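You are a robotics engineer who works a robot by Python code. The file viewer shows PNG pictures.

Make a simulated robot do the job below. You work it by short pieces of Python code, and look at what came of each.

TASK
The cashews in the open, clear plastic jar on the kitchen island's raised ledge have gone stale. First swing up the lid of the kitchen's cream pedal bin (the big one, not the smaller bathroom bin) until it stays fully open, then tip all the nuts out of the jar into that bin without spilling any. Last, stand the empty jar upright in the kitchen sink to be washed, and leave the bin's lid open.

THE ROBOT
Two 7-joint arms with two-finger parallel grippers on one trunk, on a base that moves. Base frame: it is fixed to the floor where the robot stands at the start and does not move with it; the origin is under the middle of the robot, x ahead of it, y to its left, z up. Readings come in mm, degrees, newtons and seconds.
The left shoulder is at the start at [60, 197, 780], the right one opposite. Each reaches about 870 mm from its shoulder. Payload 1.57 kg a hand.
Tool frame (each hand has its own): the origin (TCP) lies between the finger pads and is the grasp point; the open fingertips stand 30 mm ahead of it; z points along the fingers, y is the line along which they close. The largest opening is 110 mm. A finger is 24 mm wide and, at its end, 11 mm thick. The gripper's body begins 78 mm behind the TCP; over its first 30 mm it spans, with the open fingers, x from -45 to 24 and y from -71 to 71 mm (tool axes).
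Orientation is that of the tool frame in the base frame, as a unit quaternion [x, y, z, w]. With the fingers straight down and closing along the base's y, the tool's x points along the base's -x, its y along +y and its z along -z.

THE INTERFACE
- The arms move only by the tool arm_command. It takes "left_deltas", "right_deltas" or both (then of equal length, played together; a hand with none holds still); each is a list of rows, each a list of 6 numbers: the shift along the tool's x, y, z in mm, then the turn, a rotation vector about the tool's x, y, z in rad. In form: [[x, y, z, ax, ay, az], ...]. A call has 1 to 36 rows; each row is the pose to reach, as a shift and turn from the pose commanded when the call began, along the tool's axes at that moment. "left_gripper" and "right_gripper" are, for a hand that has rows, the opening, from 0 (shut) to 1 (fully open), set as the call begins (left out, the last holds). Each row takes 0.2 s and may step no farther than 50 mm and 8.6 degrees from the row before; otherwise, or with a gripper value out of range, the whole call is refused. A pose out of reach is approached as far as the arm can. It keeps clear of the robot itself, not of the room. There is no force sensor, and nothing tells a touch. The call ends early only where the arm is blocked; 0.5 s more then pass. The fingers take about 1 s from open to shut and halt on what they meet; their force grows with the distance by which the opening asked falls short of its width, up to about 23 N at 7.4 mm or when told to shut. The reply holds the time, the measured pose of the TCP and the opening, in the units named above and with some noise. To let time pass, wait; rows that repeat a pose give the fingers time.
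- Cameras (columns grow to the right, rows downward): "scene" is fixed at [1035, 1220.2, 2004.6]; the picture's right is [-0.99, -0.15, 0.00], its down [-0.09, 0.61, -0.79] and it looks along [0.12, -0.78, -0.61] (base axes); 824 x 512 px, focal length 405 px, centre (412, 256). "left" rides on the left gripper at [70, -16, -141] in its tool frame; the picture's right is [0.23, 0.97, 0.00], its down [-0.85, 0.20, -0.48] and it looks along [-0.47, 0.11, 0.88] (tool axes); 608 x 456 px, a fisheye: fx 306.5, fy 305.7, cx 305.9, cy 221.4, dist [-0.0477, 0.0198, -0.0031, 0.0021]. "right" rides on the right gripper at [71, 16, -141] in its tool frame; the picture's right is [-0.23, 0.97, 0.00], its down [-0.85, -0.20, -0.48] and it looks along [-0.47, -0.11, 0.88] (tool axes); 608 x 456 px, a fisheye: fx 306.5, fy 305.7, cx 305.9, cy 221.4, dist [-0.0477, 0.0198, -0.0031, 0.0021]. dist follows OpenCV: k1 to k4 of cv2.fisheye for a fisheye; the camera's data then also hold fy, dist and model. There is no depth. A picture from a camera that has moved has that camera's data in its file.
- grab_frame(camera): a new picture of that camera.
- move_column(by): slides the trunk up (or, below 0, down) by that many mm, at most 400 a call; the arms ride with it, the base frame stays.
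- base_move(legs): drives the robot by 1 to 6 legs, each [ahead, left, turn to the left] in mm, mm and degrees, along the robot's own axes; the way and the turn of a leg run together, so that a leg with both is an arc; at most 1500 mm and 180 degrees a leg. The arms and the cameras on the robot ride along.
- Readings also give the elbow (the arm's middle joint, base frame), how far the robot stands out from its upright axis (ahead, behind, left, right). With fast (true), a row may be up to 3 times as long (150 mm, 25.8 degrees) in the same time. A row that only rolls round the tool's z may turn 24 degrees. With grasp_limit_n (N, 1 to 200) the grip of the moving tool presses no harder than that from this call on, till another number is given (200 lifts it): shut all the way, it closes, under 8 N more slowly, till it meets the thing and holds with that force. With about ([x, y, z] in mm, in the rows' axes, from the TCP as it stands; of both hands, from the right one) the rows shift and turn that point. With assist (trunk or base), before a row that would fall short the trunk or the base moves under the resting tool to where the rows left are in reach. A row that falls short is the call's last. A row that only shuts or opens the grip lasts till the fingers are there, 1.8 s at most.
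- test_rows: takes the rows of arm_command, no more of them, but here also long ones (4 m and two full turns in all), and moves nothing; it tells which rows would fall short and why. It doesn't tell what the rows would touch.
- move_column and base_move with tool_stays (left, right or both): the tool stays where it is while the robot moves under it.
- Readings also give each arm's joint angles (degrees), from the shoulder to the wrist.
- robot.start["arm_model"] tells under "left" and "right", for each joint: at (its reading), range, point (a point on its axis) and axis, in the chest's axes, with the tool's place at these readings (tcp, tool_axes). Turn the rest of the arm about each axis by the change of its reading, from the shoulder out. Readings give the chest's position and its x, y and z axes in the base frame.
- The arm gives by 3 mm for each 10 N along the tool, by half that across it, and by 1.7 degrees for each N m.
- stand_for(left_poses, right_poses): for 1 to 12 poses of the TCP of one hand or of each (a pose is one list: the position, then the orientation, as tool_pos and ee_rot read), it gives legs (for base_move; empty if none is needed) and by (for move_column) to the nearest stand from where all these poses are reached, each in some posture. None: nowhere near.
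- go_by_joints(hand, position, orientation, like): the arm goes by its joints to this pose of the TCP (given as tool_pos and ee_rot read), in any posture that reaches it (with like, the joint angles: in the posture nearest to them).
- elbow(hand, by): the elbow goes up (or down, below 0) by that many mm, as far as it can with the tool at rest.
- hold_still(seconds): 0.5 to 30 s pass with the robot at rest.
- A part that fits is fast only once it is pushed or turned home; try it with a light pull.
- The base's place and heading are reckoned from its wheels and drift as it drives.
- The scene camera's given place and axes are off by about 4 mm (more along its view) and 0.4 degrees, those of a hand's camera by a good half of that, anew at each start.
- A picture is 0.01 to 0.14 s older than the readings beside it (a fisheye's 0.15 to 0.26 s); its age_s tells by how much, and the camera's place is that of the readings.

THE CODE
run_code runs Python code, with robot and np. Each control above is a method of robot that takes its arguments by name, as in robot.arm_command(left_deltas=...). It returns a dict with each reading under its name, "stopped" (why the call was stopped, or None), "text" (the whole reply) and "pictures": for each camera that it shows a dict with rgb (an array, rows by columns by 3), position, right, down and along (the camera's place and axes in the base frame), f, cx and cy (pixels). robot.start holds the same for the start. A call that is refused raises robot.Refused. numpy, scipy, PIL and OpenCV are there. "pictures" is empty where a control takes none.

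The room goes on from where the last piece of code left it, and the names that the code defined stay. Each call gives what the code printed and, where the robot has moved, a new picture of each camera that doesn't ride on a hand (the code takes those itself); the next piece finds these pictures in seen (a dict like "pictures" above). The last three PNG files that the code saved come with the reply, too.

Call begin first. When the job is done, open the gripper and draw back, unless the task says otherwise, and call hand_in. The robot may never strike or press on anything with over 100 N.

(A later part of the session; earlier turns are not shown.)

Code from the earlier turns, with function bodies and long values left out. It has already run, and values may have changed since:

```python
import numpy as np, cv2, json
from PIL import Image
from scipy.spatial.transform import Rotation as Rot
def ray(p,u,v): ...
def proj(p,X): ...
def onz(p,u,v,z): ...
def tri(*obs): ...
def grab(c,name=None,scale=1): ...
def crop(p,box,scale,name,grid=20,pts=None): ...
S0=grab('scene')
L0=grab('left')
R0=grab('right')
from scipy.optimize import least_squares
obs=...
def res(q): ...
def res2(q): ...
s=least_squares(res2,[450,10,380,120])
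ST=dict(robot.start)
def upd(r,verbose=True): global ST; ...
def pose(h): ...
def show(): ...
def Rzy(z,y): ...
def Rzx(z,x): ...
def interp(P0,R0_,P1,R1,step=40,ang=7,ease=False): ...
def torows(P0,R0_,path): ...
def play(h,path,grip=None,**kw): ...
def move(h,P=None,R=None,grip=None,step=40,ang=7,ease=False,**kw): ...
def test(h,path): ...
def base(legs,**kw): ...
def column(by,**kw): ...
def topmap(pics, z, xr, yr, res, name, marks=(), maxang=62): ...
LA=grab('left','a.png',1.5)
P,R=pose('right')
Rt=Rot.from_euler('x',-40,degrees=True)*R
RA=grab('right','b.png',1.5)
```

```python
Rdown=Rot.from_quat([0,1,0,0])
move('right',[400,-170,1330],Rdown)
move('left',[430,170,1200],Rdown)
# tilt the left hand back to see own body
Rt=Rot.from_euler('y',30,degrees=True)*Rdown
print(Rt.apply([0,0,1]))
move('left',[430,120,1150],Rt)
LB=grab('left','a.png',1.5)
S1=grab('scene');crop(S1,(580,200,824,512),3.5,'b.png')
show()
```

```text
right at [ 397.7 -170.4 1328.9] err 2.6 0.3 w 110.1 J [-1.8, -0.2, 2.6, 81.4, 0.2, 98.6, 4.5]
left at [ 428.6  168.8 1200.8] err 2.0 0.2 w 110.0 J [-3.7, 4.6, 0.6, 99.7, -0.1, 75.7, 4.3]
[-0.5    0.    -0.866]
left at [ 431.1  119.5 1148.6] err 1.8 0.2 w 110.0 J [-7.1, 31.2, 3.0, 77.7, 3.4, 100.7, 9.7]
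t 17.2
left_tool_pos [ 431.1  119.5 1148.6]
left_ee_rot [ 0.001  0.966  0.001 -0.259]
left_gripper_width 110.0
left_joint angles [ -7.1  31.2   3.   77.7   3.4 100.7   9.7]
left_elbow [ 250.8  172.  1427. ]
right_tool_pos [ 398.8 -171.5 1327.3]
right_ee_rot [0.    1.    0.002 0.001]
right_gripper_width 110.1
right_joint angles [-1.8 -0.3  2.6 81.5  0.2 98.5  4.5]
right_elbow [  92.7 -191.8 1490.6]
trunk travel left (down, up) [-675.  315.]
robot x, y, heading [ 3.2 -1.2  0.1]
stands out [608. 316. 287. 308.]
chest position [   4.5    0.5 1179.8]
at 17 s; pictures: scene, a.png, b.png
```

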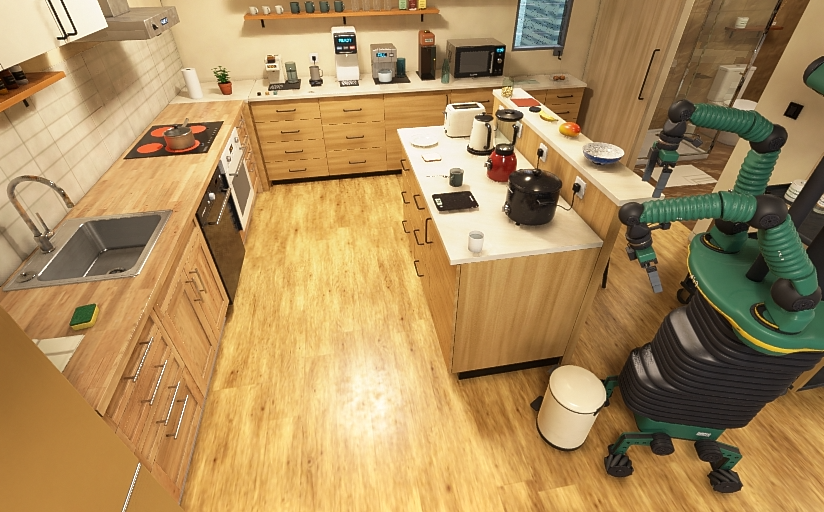

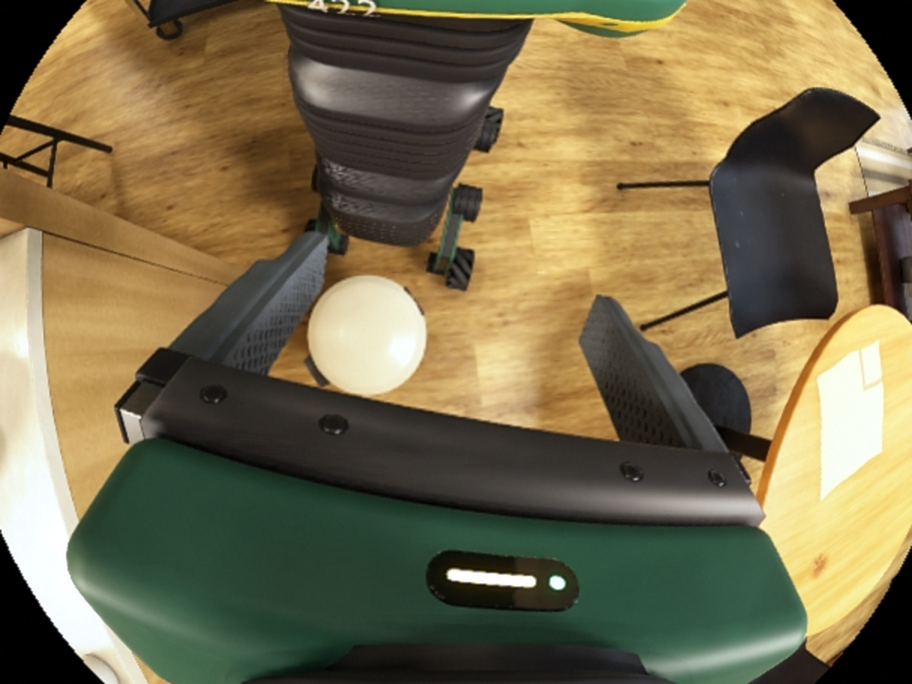

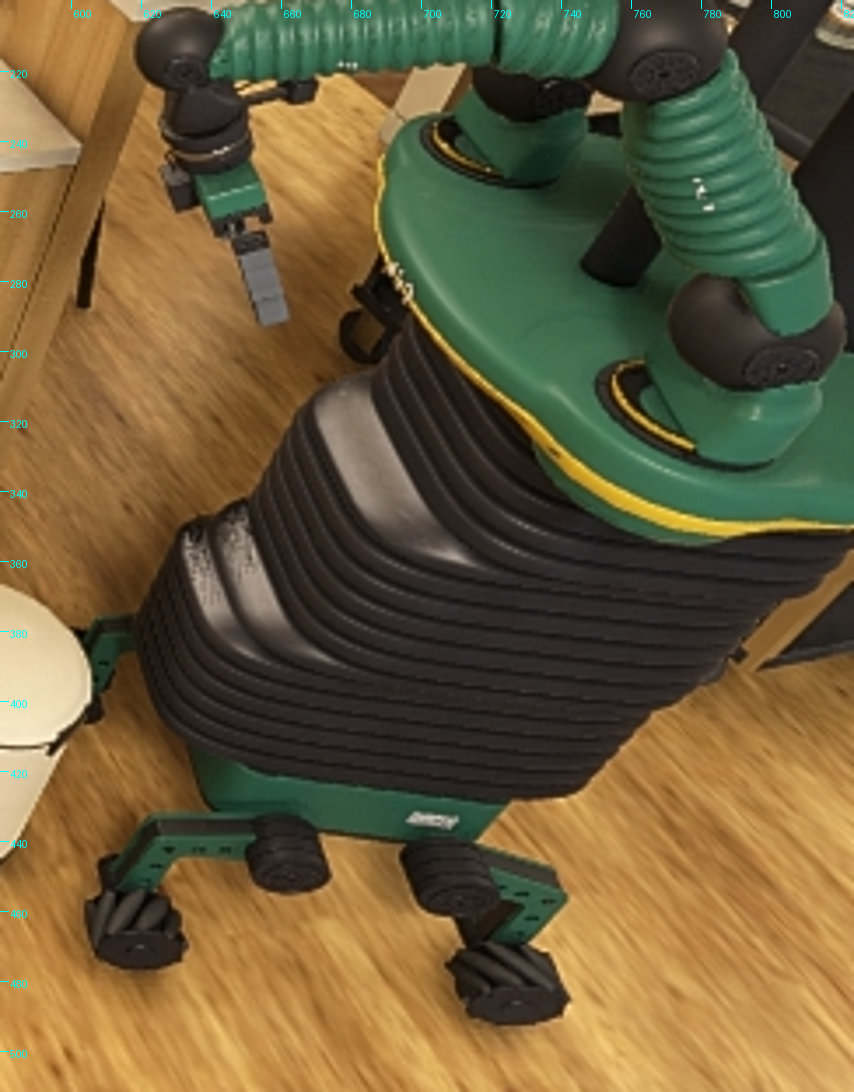

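```python
f=lambda u,v,z:onz(LB,u/1.5,v/1.5,z).round()
print('wheel',f(473,270,50),f(455,290,50),f(502,125,50))
for z in (350,400,450): print('bellows low',z,f(445,222,z),f(325,205,z),f(400,246,z))
for z in (750,800,850): print('bellows hi',z,f(492,100,z),f(288,65,z))
print('chair legs',f(621,186,0),f(644,327,0),'seat',f(711,180,450),f(737,337,450))
print('cart',f(170,33,0),f(240,0,150))
print('table',f(790,400,750),f(762,490,750),f(830,330,750))
print('stool',f(110,149,0))
topmap([LB],0,(-1200,1200),(-1300,1500),3,'a.png',maxang=70)
```

```text
wheel [216. 246.  50.] [282. 208.  50.] [-254.  246.   50.]
bellows low 350 [179. 132. 350.] [ 193. -132.  350.] [251.  50. 350.]
bellows low 400 [193. 131. 400.] [ 206. -120.  400.] [261.  52. 400.]
bellows low 450 [207. 129. 450.] [ 219. -107.  450.] [271.  55. 450.]
bellows hi 750 [ 97. 146. 750.] [  92. -153.  750.]
bellows hi 800 [128. 142. 800.] [ 124. -130.  800.]
bellows hi 850 [159. 138. 850.] [ 155. -107.  850.]
chair legs [-188.  679.    0.] [258. 829.   0.] seat [-76. 728. 450.] [288. 851. 450.]
cart [ -524. -1087.     0.] [-560. -723.  150.]
table [421. 749. 750.] [582. 728. 750.] [277. 848. 750.]
stool [   -7. -1128.     0.]
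at 17 s; pictures: a.png
```

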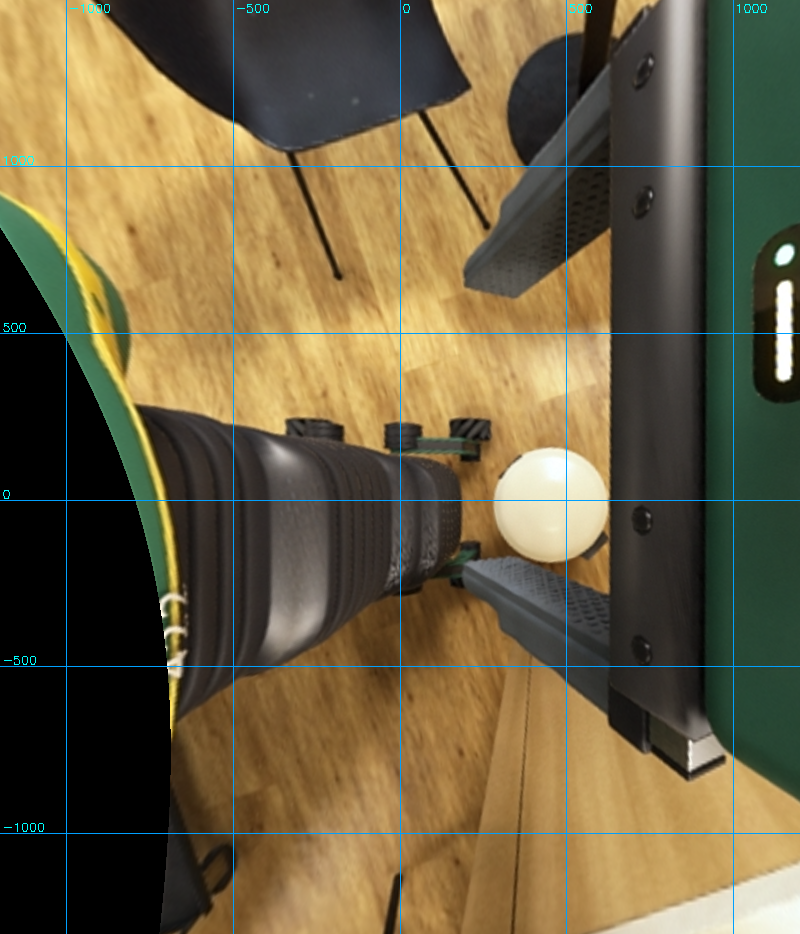

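```python
def rectdist(pt,x,y,th,box):
    c,s=np.cos(np.radians(th)),np.sin(np.radians(th))
    dx,dy=pt[0]-x,pt[1]-y
    a=c*dx+s*dy;b=-s*dx+c*dy
    return np.hypot(max(box[0]-a,0,a-box[1]),max(abs(b)-box[2],0))
LOW=(-316,287,248);MID=(-316,270,165)
OB=[('bin',(455,17),126,LOW),('leg1',(-188,679),12,LOW),('leg2',(258,829),12,LOW),('ped',(570,1155),245,LOW),('leg3',(1005,1065),12,LOW),('leg4',(1440,1210),12,LOW),('table',(570,1135),405,MID),('isl',(1082,-173),0,LOW),('isl2',(350,-400),0,LOW)]
def clr(x,y,th): 
    return min((round(rectdist(p,x,y,th,b)-r),n) for n,p,r,b in OB)
for x in range(-100,1300,100):
    best=max((clr(x,y,th),y,th) for y in range(200,700,10) for th in range(-15,26,3))
    print(x,best)
```

```text
-100 ((171, 'leg1'), 220, -12)
0 ((115, 'bin'), 350, 24)
100 ((95, 'leg2'), 390, 21)
200 ((92, 'table'), 420, 21)
300 ((85, 'table'), 480, 0)
400 ((85, 'table'), 480, 0)
500 ((85, 'table'), 480, 0)
600 ((86, 'bin'), 470, -3)
700 ((88, 'table'), 460, -6)
800 ((88, 'bin'), 430, -9)
900 ((153, 'table'), 490, 24)
1000 ((231, 'table'), 450, 24)
1100 ((290, 'table'), 430, 24)
1200 ((294, 'table'), 470, 24)
at 17 s; pictures: none, as the robot has not moved
```

```python
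def leg_to(a,b):
    th=np.radians(a[2]);c,s=np.cos(th),np.sin(th)
    dx,dy=b[0]-a[0],b[1]-a[1]
    d=np.array([c*dx+s*dy,-s*dx+c*dy]);dth=(b[2]-a[2]+180)%360-180;w=np.radians(dth)
    if abs(w)>1e-4:
        V=np.array([[np.sin(w),-(1-np.cos(w))],[1-np.cos(w),np.sin(w)]])/w
        d=np.linalg.solve(V,d)
    return [float(d[0]),float(d[1]),float(dth)]
def goto(*wps,**kw):
    a=list(ST['robot x, y, heading']);legs=[]
    for b in wps: legs.append(leg_to(a,b));a=b
    return base(legs,**kw)
W=[(3,-1,0),(-50,200,0),(-20,335,20),(150,410,18),(300,475,3),(600,478,0),(900,470,0),(1150,470,0)]
for a,b in zip(W,W[1:]):
    print(b,min(clr(*(np.array(a)*(1-t)+np.array(b)*t)) for t in np.linspace(0,1,11)))
goto(W[1],W[2])
LC=grab('left','a.png',1.5)
show()
```

```text
(-50, 200, 0) (39, 'bin')
(-20, 335, 20) (48, 'bin')
(150, 410, 18) (88, 'bin')
(300, 475, 3) (64, 'leg1')
(600, 478, 0) (76, 'table')
(900, 470, 0) (82, 'bin')
(1150, 470, 0) (95, 'table')
base [-24.6, 330.5, 19.7] out [606.0, 320.0, 302.0, 299.0]
t 20.5
left_tool_pos [ 339.7  595.5 1148.7]
left_ee_rot [-0.166  0.952 -0.046 -0.254]
left_gripper_width 110.0
left_joint angles [ -7.2  31.2   3.1  77.6   3.5 100.7   9.9]
left_elbow [ 154.8  581.9 1431.7]
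right_tool_pos [ 407.9  312.3 1328.3]
right_ee_rot [-0.173  0.985  0.     0.   ]
right_gripper_width 110.1
right_joint angles [-1.6 -0.3  2.4 81.5  0.2 98.4  4.2]
right_elbow [ 133.4  180.8 1491. ]
trunk travel left (down, up) [-675.  315.]
robot x, y, heading [-24.6 330.5  19.7]
stands out [606. 320. 302. 299.]
chest position [ -21.8  338.2 1179.8]
at 21 s; pictures: scene, a.png
```

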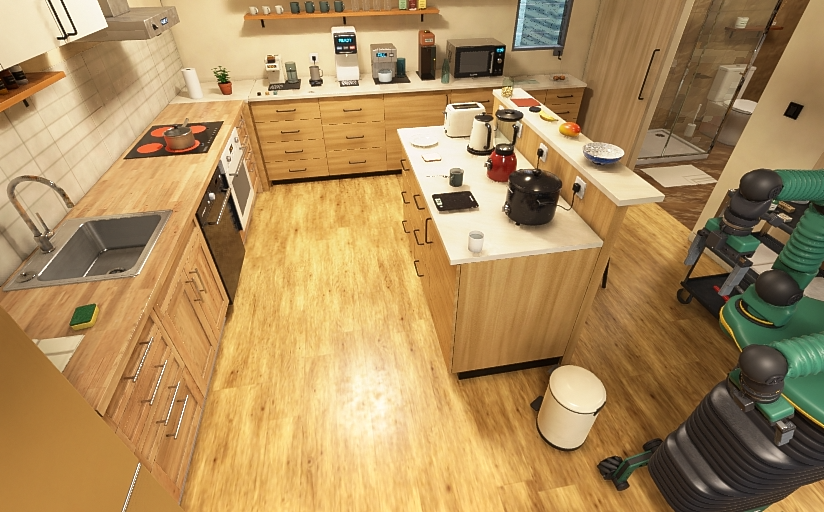

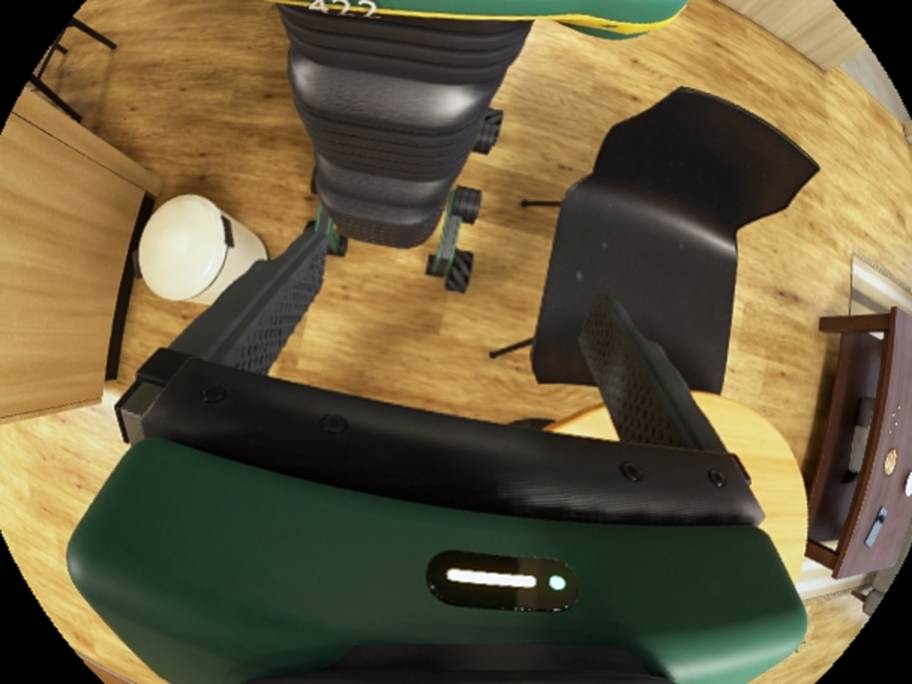

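```python
f=lambda u,v,z,p=LC:onz(p,u/1.5,v/1.5,z).round()
print('legs',f(523,203,0),f(492,355,0),'hinge',f(229,232,360))
goto(W[3],W[4])
LD=grab('left','a.png',1.5)
```

```text
legs [-172.  659.    0.] [272. 813.   0.] hinge [367. 114. 360.]
base [295.4, 477.2, 3.3] out [609.0, 320.0, 300.0, 302.0]
at 24 s; pictures: scene, a.png
```

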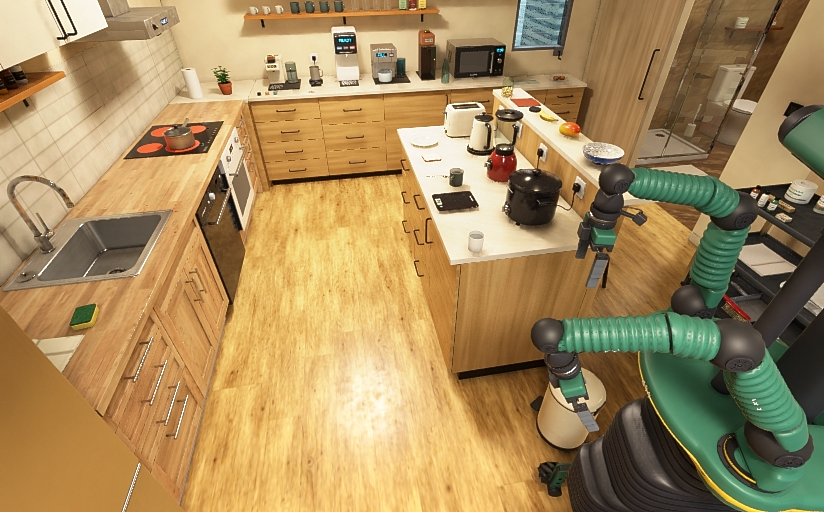

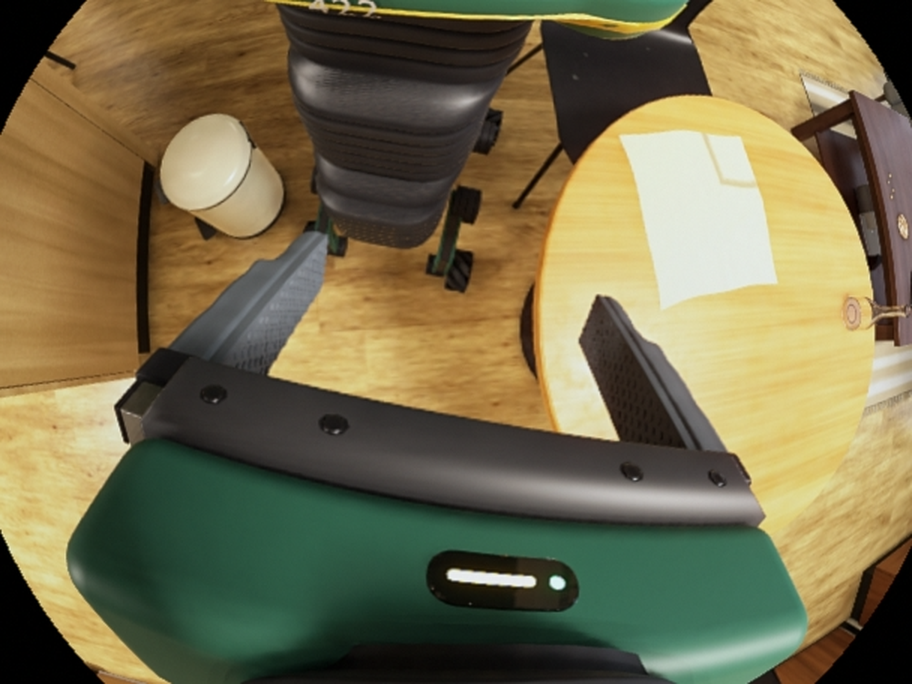

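```python
f=lambda u,v,z,p=LD:onz(p,u/1.5,v/1.5,z).round()
print('leg',f(516,206,0),'table',f(535,300,735),f(545,240,735),f(545,400,735),'bin base',f(285,193,10))
goto((600,475,0),(900,468,0),(1250,450,0))
LE=grab('left','a.png',1.5)
RE=grab('right','b.png',1.5)
```

```text
leg [264. 816.   0.] table [644. 754. 735.] [563. 749. 735.] [767. 801. 735.] bin base [407. 131.  10.]
base [1252.0, 456.4, 0.8] out [606.0, 313.0, 302.0, 305.0]
at 30 s; pictures: scene, a.png, b.png
```

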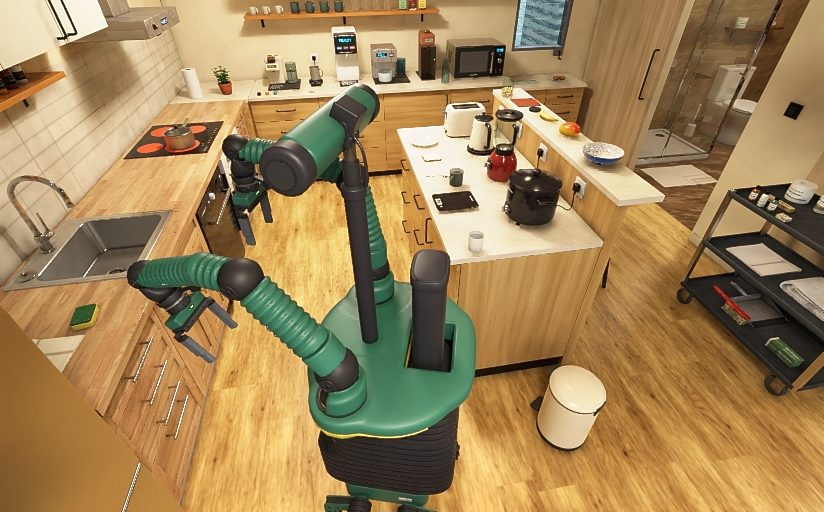

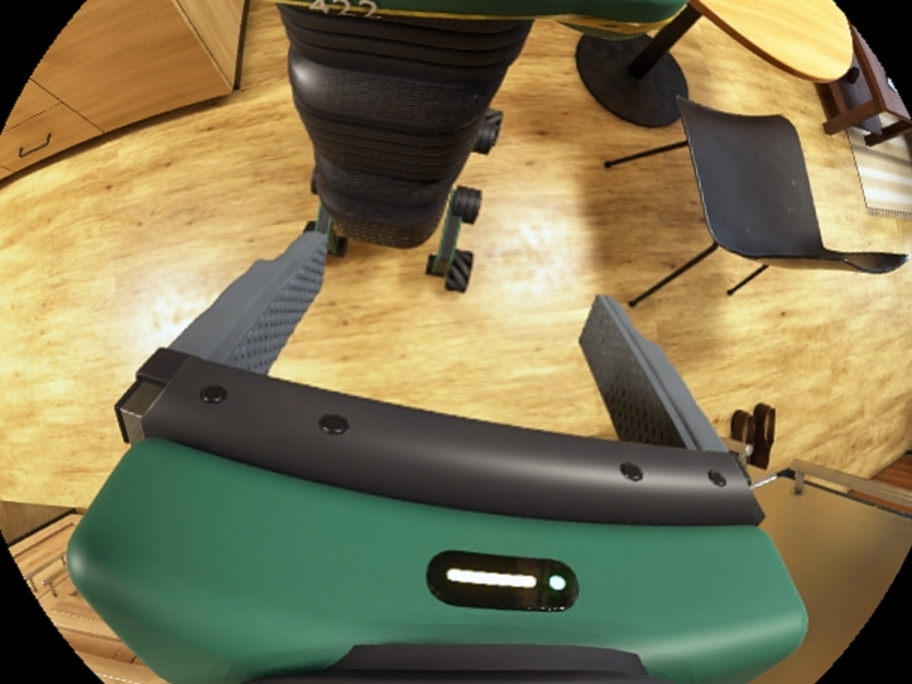

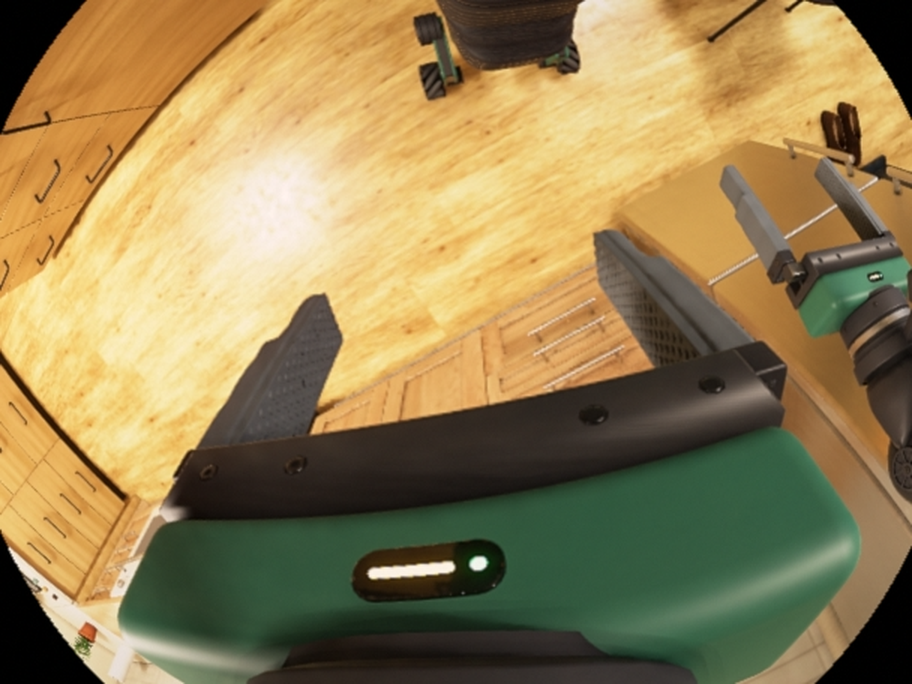

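```python
def RB(): return Rot.from_euler('z',ST['robot x, y, heading'][2],degrees=True)
def rb(x,y,z):
    b=ST['robot x, y, heading'];return RB().apply([x,y,z])+[b[0],b[1],0]
def inrb(P):
    b=ST['robot x, y, heading'];return RB().inv().apply(np.array(P)-[b[0],b[1],0])
move('left',rb(300,200,1220),RB()*Rdown)
move('right',rb(400,-190,1220),RB()*Rdown)
base([[0,0,-133]])
show()
RF=grab('right','a.png',1.5);LF=grab('left','b.png',1.5)
```

```text
left at [1549.8  661.6 1221.2] err 1.7 0.2 w 110.0 J [105.6, 36.7, 133.4, 119.3, -25.7, 87.9, 34.9]
right at [1653.4  271.2 1222.7] err 3.0 0.3 w 110.1 J [0.2, -1.4, 0.5, 102.6, 0.2, 78.6, 0.4]
base [1247.4, 458.5, -131.9] out [445.0, 310.0, 440.0, 304.0]
t 40.3
left_tool_pos [1193.1   98.5 1220.1]
left_ee_rot [ 0.914  0.405 -0.001  0.001]
left_gripper_width 110.0
left_joint angles [105.5  36.6 133.4 119.3 -25.7  87.9  34.9]
left_elbow [1494.1  184.  1444.5]
right_tool_pos [ 836.6  290.3 1220.8]
right_ee_rot [0.914 0.406 0.    0.002]
right_gripper_width 110.1
right_joint angles [  0.2  -1.4   0.5 102.7   0.3  78.5   0.3]
right_elbow [1043.8  522.8 1491. ]
trunk travel left (down, up) [-675.  315.]
robot x, y, heading [1247.4  458.5 -131.9]
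stands out [445. 310. 440. 304.]
chest position [1249.2  456.8 1180. ]
at 40 s; pictures: scene, a.png, b.png
```

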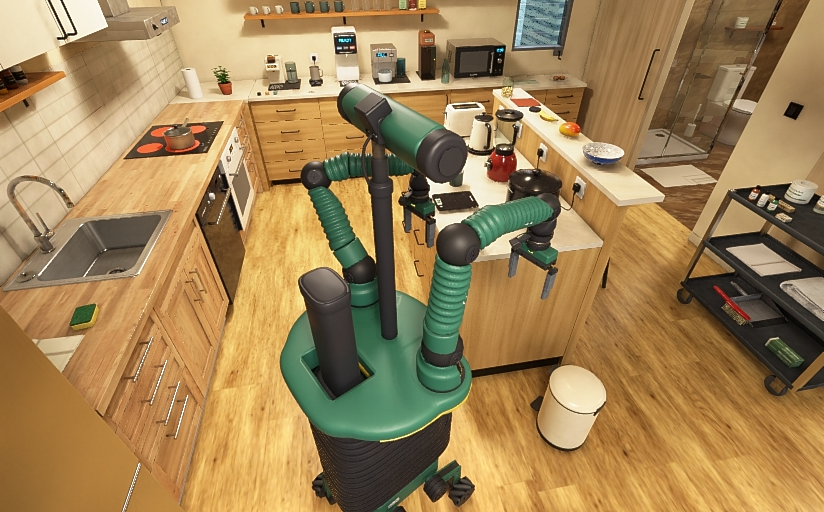

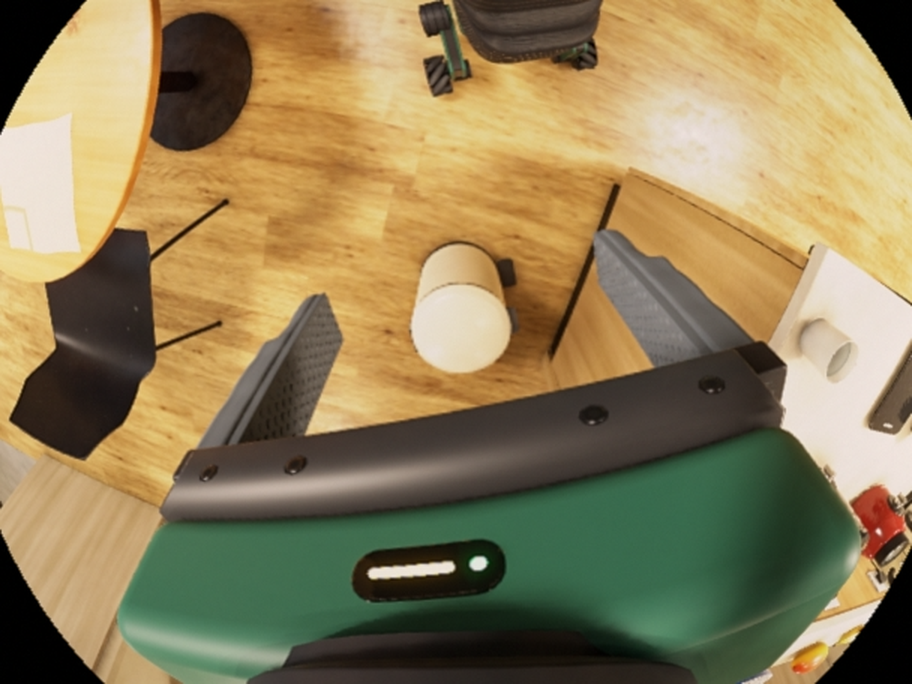

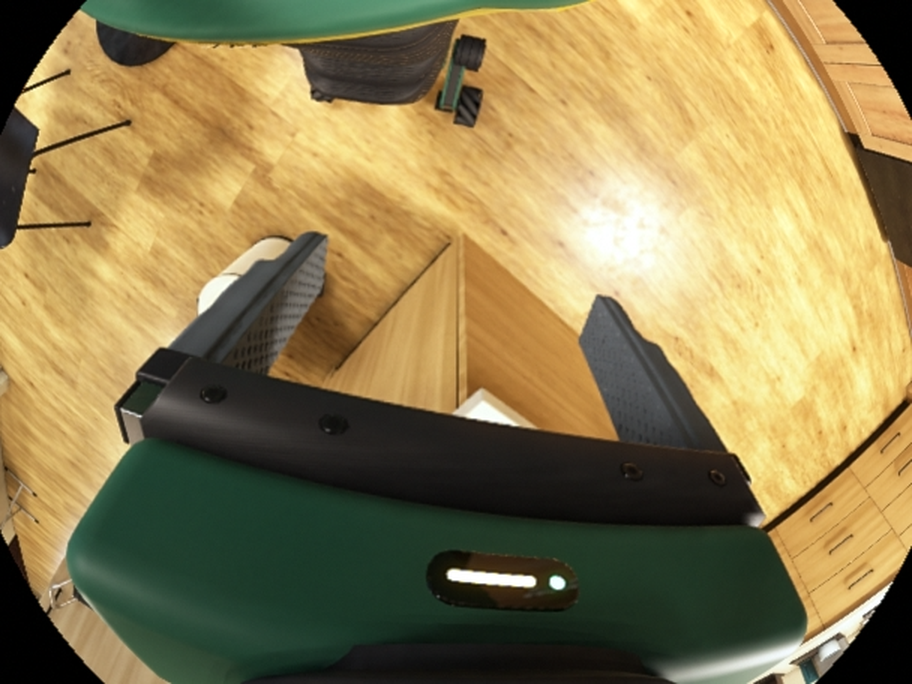

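```python
AM=robot.start['arm_model']
def fk_chest(h,q):
    m=AM[h];Rm=np.eye(3);t=np.zeros(3);pts=[]
    for i in range(7):
        a=np.array(m['axis'][i]);p=np.array(m['point'][i])
        pts.append(Rm@p+t)
        Ri=Rot.from_rotvec(a/np.linalg.norm(a)*np.radians(q[i]-m['at'][i])).as_matrix()
        t=t+Rm@(p-Ri@p);Rm=Rm@Ri
    return Rm@np.array(m['tcp'])+t,Rot.from_matrix(Rm@np.array(m['tool_axes']).T),np.array(pts)
def chest():
    return np.array(ST['chest position']),Rot.from_matrix(np.array(ST['chest axes']).T)
def fk(h,q,ch=None):
    c,Rc=ch or chest();P,R,pts=fk_chest(h,q);return c+Rc.apply(P),Rc*R,c+Rc.apply(pts)
def ik(h,P,R,q0,ch=None,w=0.02):
    rg=np.array(AM[h]['range']);q0=np.clip(np.array(q0,float),rg[:,0]+2.1,rg[:,1]-2.1)
    def r(q):
        p,r_,_=fk(h,q,ch);return np.r_[p-P,300*(R.inv()*r_).as_rotvec(),w*(q-q0)]
    s=least_squares(r,q0,bounds=(rg[:,0]+2,rg[:,1]-2));return s.x,np.linalg.norm(s.fun[:6])
for h in ('left','right'):
    P,R,_=fk(h,ST[h+'_joint angles']);print(P-pose(h)[0],np.degrees((R.inv()*pose(h)[1]).magnitude()))
def goj(h,q):
    P,R,_=fk(h,q)
    r=upd(robot.go_by_joints(hand=h,position=list(map(float,P)),orientation=list(map(float,R.as_quat())),like=list(map(float,q))))
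    print(h,pose(h)[0],ST[h+'_joint angles']);return r
qL=[0,-10,0,118,0,72,0]
P,R,pts=fk('left',qL);print(inrb(P),R.apply([0,0,1]),inrb(pts[3]))
goj('left',qL)
print('tab',onz(RF,518/1.5,320/1.5,358),'lid',onz(RF,461/1.5,326/1.5,360))
```

```text
[0.548 1.826 3.012] 0.12536500536763862
[2.037 1.217 2.935] 0.1482890333694267
[ 345.382  198.778 1188.375] [-0. -0. -1.] [  40.055  199.497 1493.031]
left [1164.7   68.8 1187.8] [1.3, -10.4, 1.2, 118.0, 0.2, 72.5, -0.1]
tab [558.924 -82.212 358.   ] lid [465.751  24.471 360.   ]
at 45 s; pictures: scene
```

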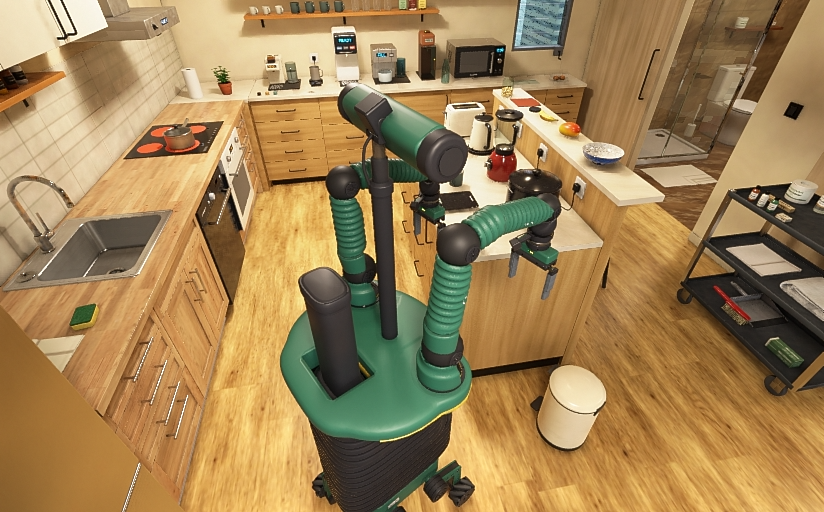

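```python
fd=np.array([0.731,-0.682,0]);hd=np.array([-0.682,-0.731,0]);up=np.array([0,0,1.])
Hc=np.array([365,102,357.])
def lidpose(a,rad=258,along=-10,off=0,sx=-1):
    a=np.radians(a);e=fd*np.cos(a)+up*np.sin(a);n=-fd*np.sin(a)+up*np.cos(a)
    return Hc+e*rad+n*off+hd*along,Rzx(hd,sx*e)
for stand in [(1080,440,-133,520),(1080,440,-133,620),(1030,400,-133,560),(1100,380,-145,560)]:
    ch=(np.array([stand[0],stand[1],stand[3]],float),Rot.from_euler('z',stand[2],degrees=True))
    print(stand)
    q=[0,60,0,100,0,-60,0]
    for a in (0,30,60,90,115):
        P,R=lidpose(a);q,e=ik('right',P,R,q,ch);print('  ',a,q.round(),round(e,1),fk('right',q,ch)[2][3].round())
```

```text
(1080, 440, -133, 520)
   0 [-37.  67. -21.  92.  31. -61. -84.] 0.0 [852. 236. 613.]
   30 [-29.  45. -15. 102.  22. -55. -62.] 0.0 [827. 299. 718.]
   60 [-12.  29.  -9. 106.   6. -45. -29.] 0.0 [797. 378. 775.]
   90 [ 11.  27.  -2. 102. -20. -41.  16.] 0.0 [756. 432. 783.]
   115 [ 28.  35.   2.  94. -38. -45.  52.] 0.0 [702. 462. 756.]
(1080, 440, -133, 620)
   0 [-32.  83. -15.  79.  32. -66. -87.] 0.0 [827. 227. 628.]
   30 [-24.  59.  -9.  97.  21. -65. -61.] 0.0 [797. 265. 752.]
   60 [ -8.  42.  -4. 107.   6. -59. -30.] 0.0 [758. 341. 827.]
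   90 [ 13.  39.   1. 105. -16. -54.   9.] 0.0 [712. 409. 842.]
   115 [ 29.  46.   5.  95. -32. -54.  41.] 0.0 [659. 453. 810.]
(1030, 400, -133, 560)
   0 [-39.  68. -16. 101.  34. -73. -84.] 0.0 [816. 192. 644.]
   30 [-31.  44. -12. 115.  24. -67. -61.] 0.0 [788. 256. 759.]
   60 [-16.  27. -10. 122.   8. -58. -29.] 0.0 [763. 343. 823.]
   90 [  5.  23. -10. 119. -17. -54.  14.] 0.0 [730. 394. 835.]
   115 [ 21.  31.  -9. 111. -34. -59.  49.] 0.0 [673. 414. 810.]
(1100, 380, -145, 560)
   0 [-41.  73. -19.  88.  25. -65. -82.] 0.0 [854. 213. 622.]
   30 [-32.  50. -13. 101.  14. -59. -57.] 0.0 [831. 271. 734.]
   60 [-15.  36.  -6. 104.  -3. -50. -25.] 0.0 [802. 349. 793.]
   90 [  6.  35.   0.  98. -26. -45.  19.] 0.0 [759. 409. 797.]
   115 [ 21.  44.   4.  85. -43. -47.  54.] 0.0 [705. 447. 760.]
at 45 s; pictures: none, as the robot has not moved
```

```python
goto((1085,410,-134))
column(-400)
show()
RG=grab('right','a.png',1.5)
```

```text
base [1088.7, 409.3, -134.1] out [444.0, 327.0, 294.0, 304.0]
chest [1088.7, 409.3, 778.3] [-276.0, 714.0]
t 52.7
left_tool_pos [988.7  24.6 789.4]
left_ee_rot [0.921 0.39  0.002 0.   ]
left_gripper_width 110.0
left_joint angles [  1.8 -10.3   1.6 117.8   0.3  72.6  -0.2]
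left_elbow [1201.4  245.  1093.2]
right_tool_pos [670.8 258.8 822.6]
right_ee_rot [ 0.921  0.39  -0.002  0.002]
right_gripper_width 110.1
right_joint angles [ -1.1  -1.5  -0.8 102.8   0.2  78.5   0.3]
right_elbow [ 887.6  484.  1094.7]
trunk travel left (down, up) [-276.  714.]
robot x, y, heading [1085.8  409.4 -133.8]
stands out [444. 328. 295. 304.]
chest position [1088.7  409.3  778.3]
at 53 s; pictures: scene, a.png
```

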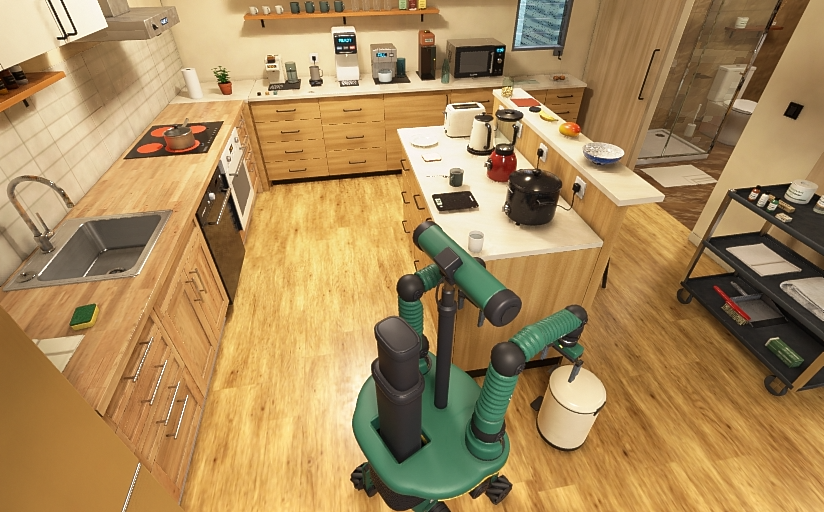

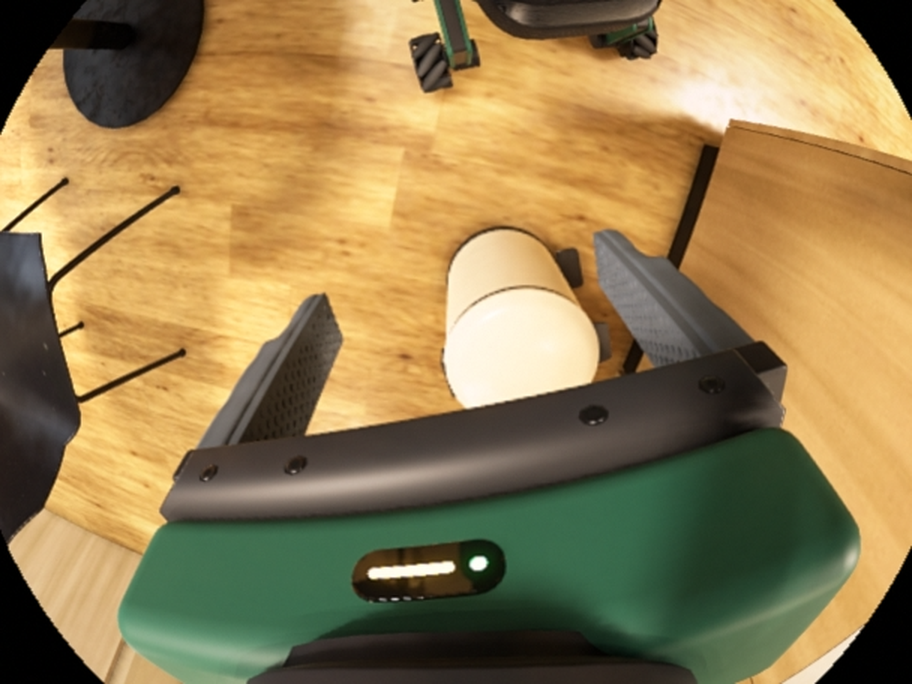

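```python
column(-215)
CAMR=np.array([71,16,-141.])
def look(h,cam,target,xhint):
    # tool z towards target, camera at cam
    z=np.array(target,float)-cam;R=Rzx(z,xhint)
    off=CAMR if h=='right' else np.array([70,-16,-141.])
    return np.array(cam)-R.apply(off),R
C=np.array([455,17,360.])
P,R=look('right',C-hd*200+up*330,C+hd*20,-hd)
print(P)
move('right',P,R);robot.hold_still(seconds=0.5)
V1=grab('right','a.png',1.5)
P,R=look('right',C-hd*280+fd*170+up*150,C+fd*60+up*20,-up)
move('right',P,R);robot.hold_still(seconds=0.5)
V2=grab('right','b.png',1.5)
P,R=look('right',C-hd*260-fd*200+up*150,C-fd*60+up*20,-up)
move('right',C-hd*130+up*160,None)
move('right',P,R);robot.hold_still(seconds=0.5)
V3=grab('right','c.png',1.5)
```

```text
chest [1088.2, 410.1, 567.0] [-61.0, 929.0]
[486.053  73.738 612.048]
right at [485.9  76.6 613.8] err 3.4 0.1 w 110.1 J [2.1, 22.7, 1.9, 78.1, 0.3, 45.4, -1.9]
STOPPED: stopped in row 5 (right hand): the arm was blocked (arm near the robot's body); the commanded pose is now the measured one
short 61.57871464604545 16.297053822503212 t: 61.0
left_tool_pos: [990.2, 25.6, 574.0]
left_ee_rot: [0.921, 0.39, 0.002, 0.0]
left_gripper_width: 110.0
left_joint angles: [1.7, -10.3, 1.6, 118.0, 0.2, 72.5, -0.2]
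left_elbow: [1204.8, 245.0, 877.9]
right_tool_pos: [570.5, 61.6, 553.0]
right_ee_rot: [0.854, 0.27, -0.429, 0.116]
right_gripper_width: 110.1
right_joint angles: [-24.6, 14.0, -8.8, 112.9, -78.0, 22.1, 95.1]
right_elbow: [864.4, 4
right at [570.5  61.6 553. ] err 61.6 16.3 w 110.1 J [-24.6, 14.0, -8.8, 112.9, -78.0, 22.1, 95.1]
right at [541.5 111.3 522.3] err 3.2 0.2 w 110.1 J [-21.4, 13.3, -13.4, 121.4, -106.6, 15.7, 120.8]
right at [432.7 196.5 513.7] err 5.1 0.3 w 110.1 J [74.7, 44.3, 55.3, 106.4, -116.5, -26.7, 57.0]
at 68 s; pictures: scene, a.png, b.png, c.png
```

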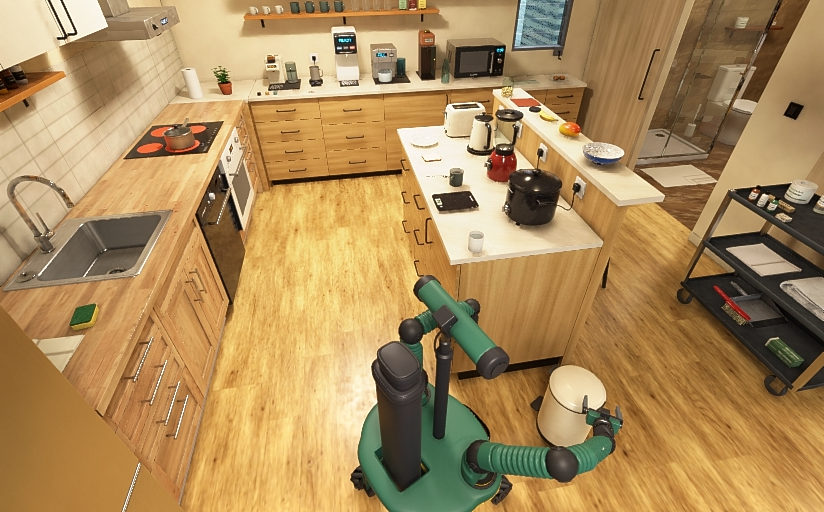

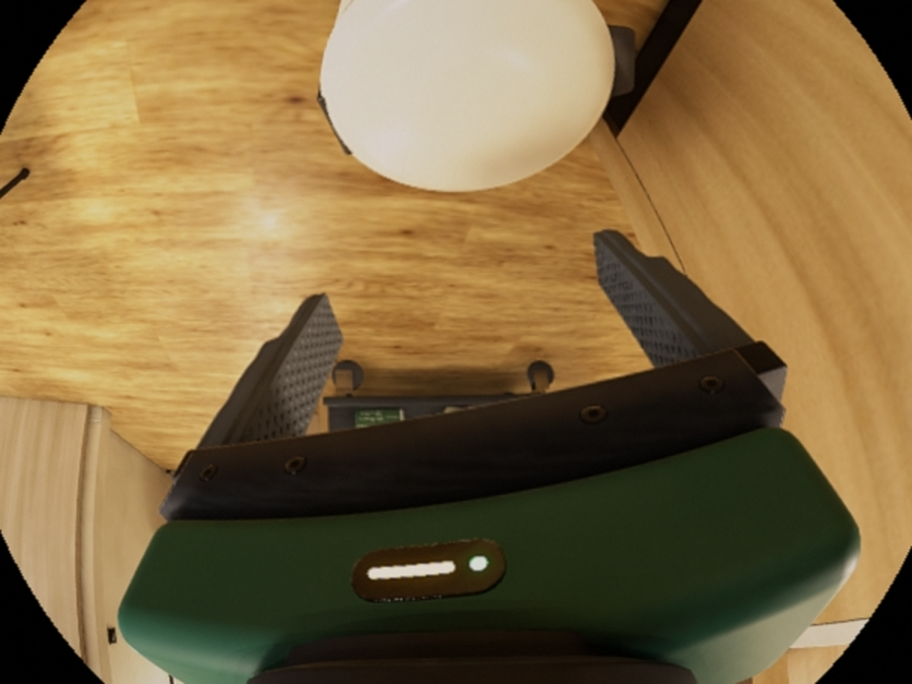

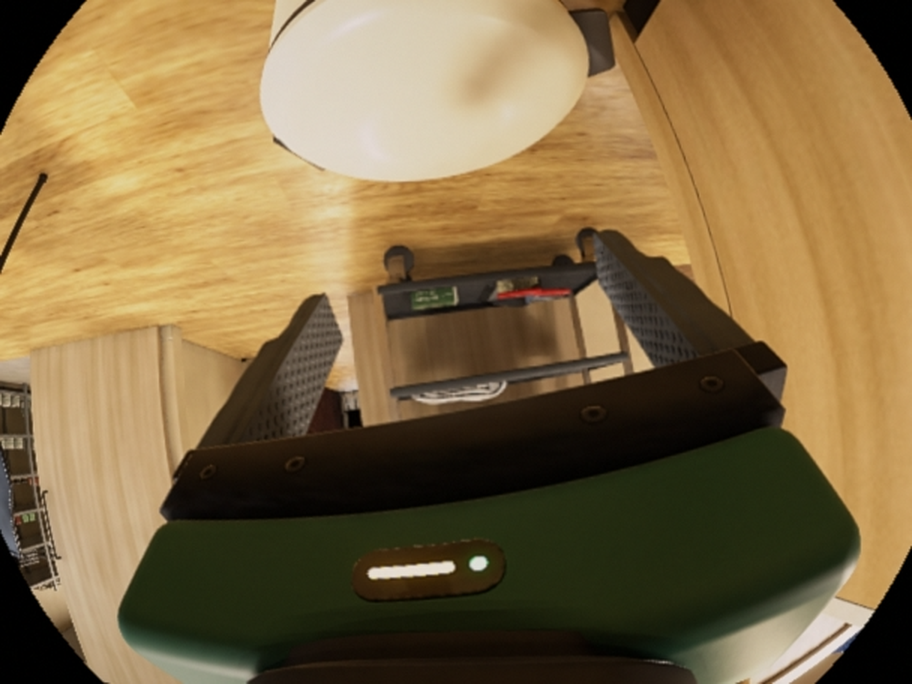

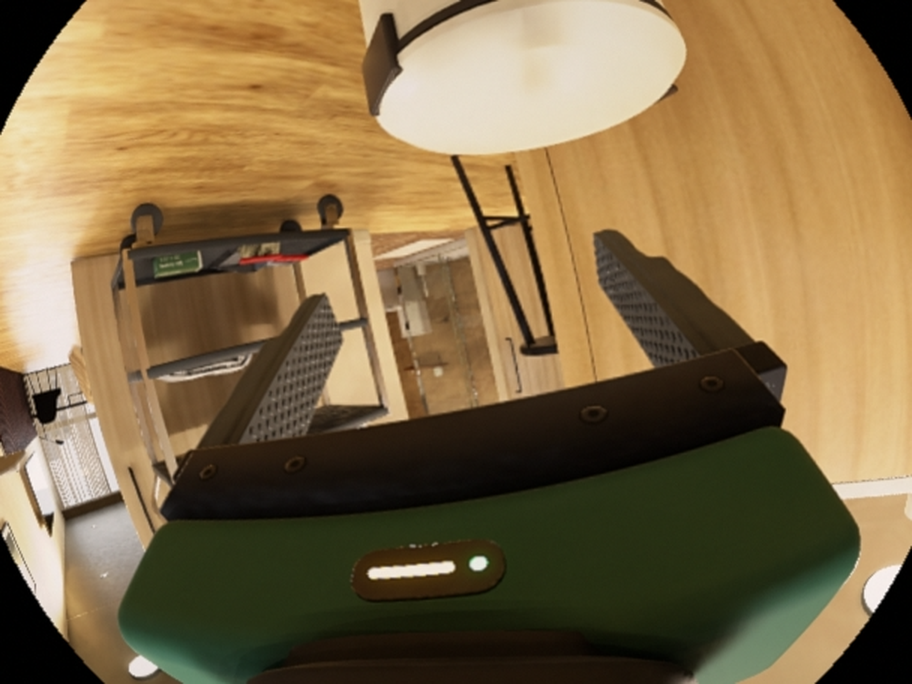

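```python
show()
crop(V1,(380,0,450,80),9,'a.png',grid=10)
crop(V2,(360,0,430,70),9,'b.png',grid=10)
crop(V3,(225,0,305,90),9,'c.png',grid=10)
```

```text
t 67.3
left_tool_pos [990.   25.7 574.2]
left_ee_rot [0.921 0.39  0.001 0.   ]
left_gripper_width 110.0
left_joint angles [  1.7 -10.3   1.6 118.1   0.2  72.3  -0.2]
left_elbow [1204.7  247.5  876.6]
right_tool_pos [432.7 196.5 513.7]
right_ee_rot [ 0.663  0.513 -0.432  0.332]
right_gripper_width 110.1
right_joint angles [  74.7   44.3   55.3  106.4 -116.5  -26.7   57. ]
right_elbow [691.  588.1 774.1]
trunk travel left (down, up) [-61. 929.]
robot x, y, heading [1085.8  409.4 -133.8]
stands out [670. 327. 294. 499.]
chest position [1087.5  409.9  566.4]
at 68 s; pictures: a.png, b.png, c.png
```

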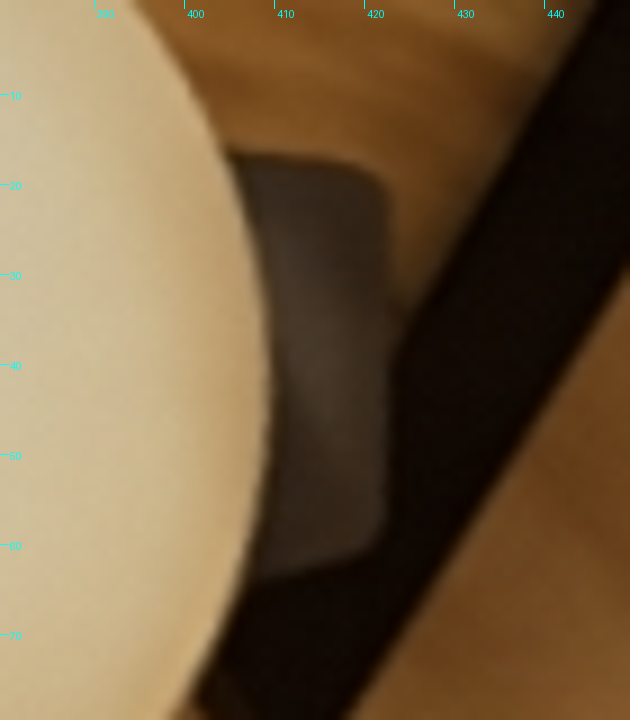

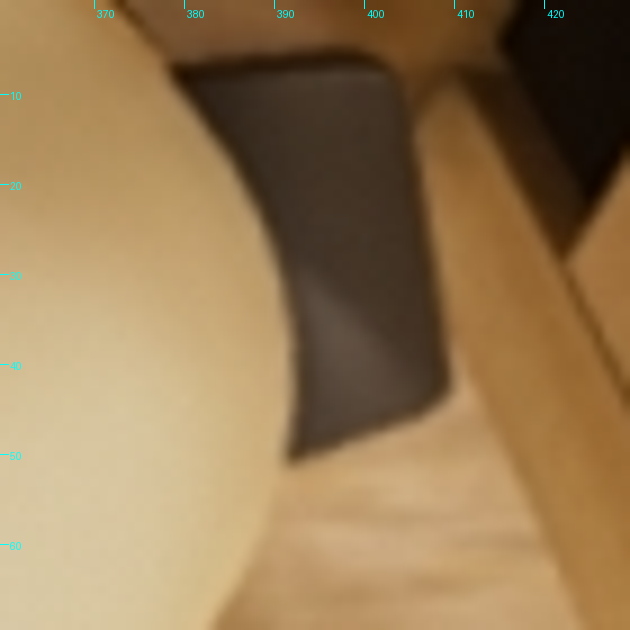

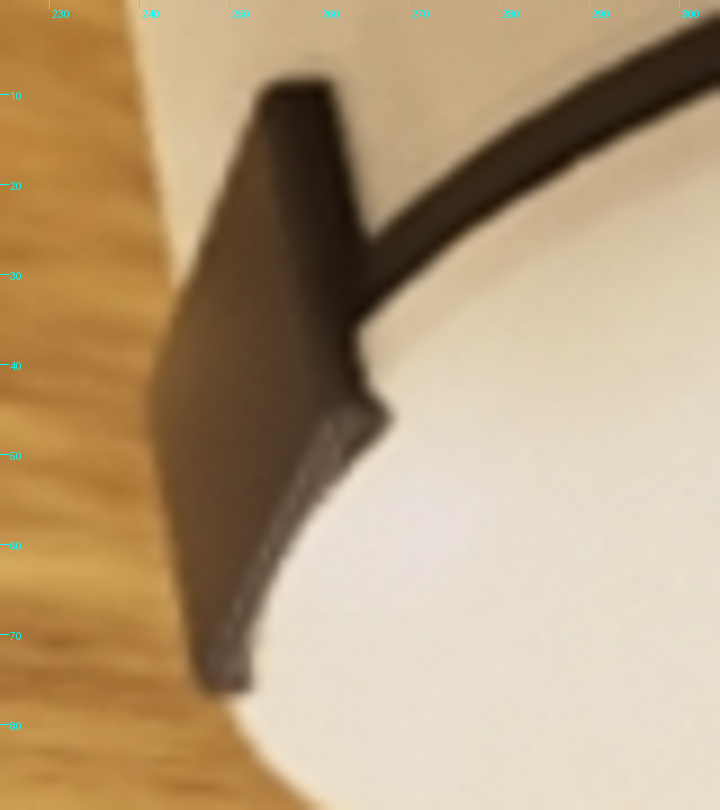

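```python
print('tab near outer',tri((V1,422.5,18.5),(V2,403.5,7.5)))
print('tab far outer',tri((V1,422,60),(V2,409.5,43),(V3,451,60)))
print('tab near inner',tri((V1,404.5,16.5),(V2,378.5,8)))
print('hinge near top',tri((V3,261,44.5),(V1,212,65.5),(V2,182,93)))
print('hinge far top',tri((V3,247,75.5),(V1,232,102),(V2,215,113)))
print('tab z=358',[onz(V1,u,v,358) for u,v in [(422.5,18.5),(422,60),(404.5,16.5),(407,64),(409.5,41)]])
print('tab z=358',[onz(V2,u,v,358) for u,v in [(403.5,7.5),(409.5,43),(378.5,8),(391.5,51)]])
```

```text
tab near outer (array([590.618, -61.6  , 360.278]), [0.7, 0.7])
tab far outer (array([566.744, -86.754, 368.662]), [21.8, 10.1, 31.3])
tab near inner (array([575.692, -43.085, 357.191]), [0.0, 0.0])
hinge near top (array([390.882, 112.496, 357.643]), [0.4, 0.7, 0.6])
hinge far top (array([346.743,  62.26 , 358.146]), [0.8, 1.1, 1.3])
tab z=358 [array([590.387, -62.314, 358.   ]), array([ 546.58 , -112.542,  358.   ]), array([575.729, -42.585, 358.   ]), array([ 527.3  , -100.617,  358.   ]), array([555.028, -74.907, 358.   ])]
tab z=358 [array([589.473, -64.572, 358.   ]), array([ 548.287, -110.022,  358.   ]), array([576.156, -42.434, 358.   ]), array([ 526.08 , -100.172,  358.   ])]
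at 68 s; pictures: none, as the robot has not moved
```

```python
class Halt(Exception): pass
def play(h,path,grip=None,tol=7,**kw):
    P0,Rr=pose(h)
    for i in range(0,len(path),36):
        ch=path[i:i+36]
        a={h+'_deltas':torows(P0,Rr,ch)}
        if grip is not None: a[h+'_gripper']=grip
        r=upd(robot.arm_command(**a,**kw))
        P,R=pose(h)
        e=np.linalg.norm(P-ch[-1][0]);ea=np.degrees((R.inv()*ch[-1][1]).magnitude())
        if r.get('stopped') or e>tol or ea>3:
            print('short',e,ea,r['text']);raise Halt()
        P0,Rr=ch[-1]
    print(h,'at',P,'err',round(e,1),round(ea,1),'w',ST[h+'_gripper_width'],'J',ST[h+'_joint angles'],'elbow',ST[h+'_elbow'])
    return r
fd=np.array([0.754,-0.657,0]);hd=np.array([-0.657,-0.754,0]);Hc=np.array([372,84.7,353.])
P,R=lidpose(55,259,-90)
q,e=ik('right',P,R,[-15,30,-5,105,10,-45,-30]);print(q,e)
for a in (0,20,40):
    print(ik('right',*lidpose(a,259,-110),q))
goj('right',q)
```

```text
[-14.17   26.71   -8.057 128.165   4.364 -64.449 -33.338] 0.004071504066462188
(array([-37.546,  67.098, -11.786, 112.656,  29.47 , -84.007, -80.979]), np.float64(0.009615224028187295))
(array([-32.578,  49.832,  -9.648, 123.021,  23.462, -80.145, -66.312]), np.float64(0.006718778050742141))
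(array([-23.347,  33.889,  -7.978, 130.105,  14.275, -73.146, -49.722]), np.float64(0.003590592451795627))
right [543.3  54.5 564.6] [-14.0, 26.1, -7.9, 128.4, 4.3, -64.1, -33.5]
at 71 s; pictures: scene
```

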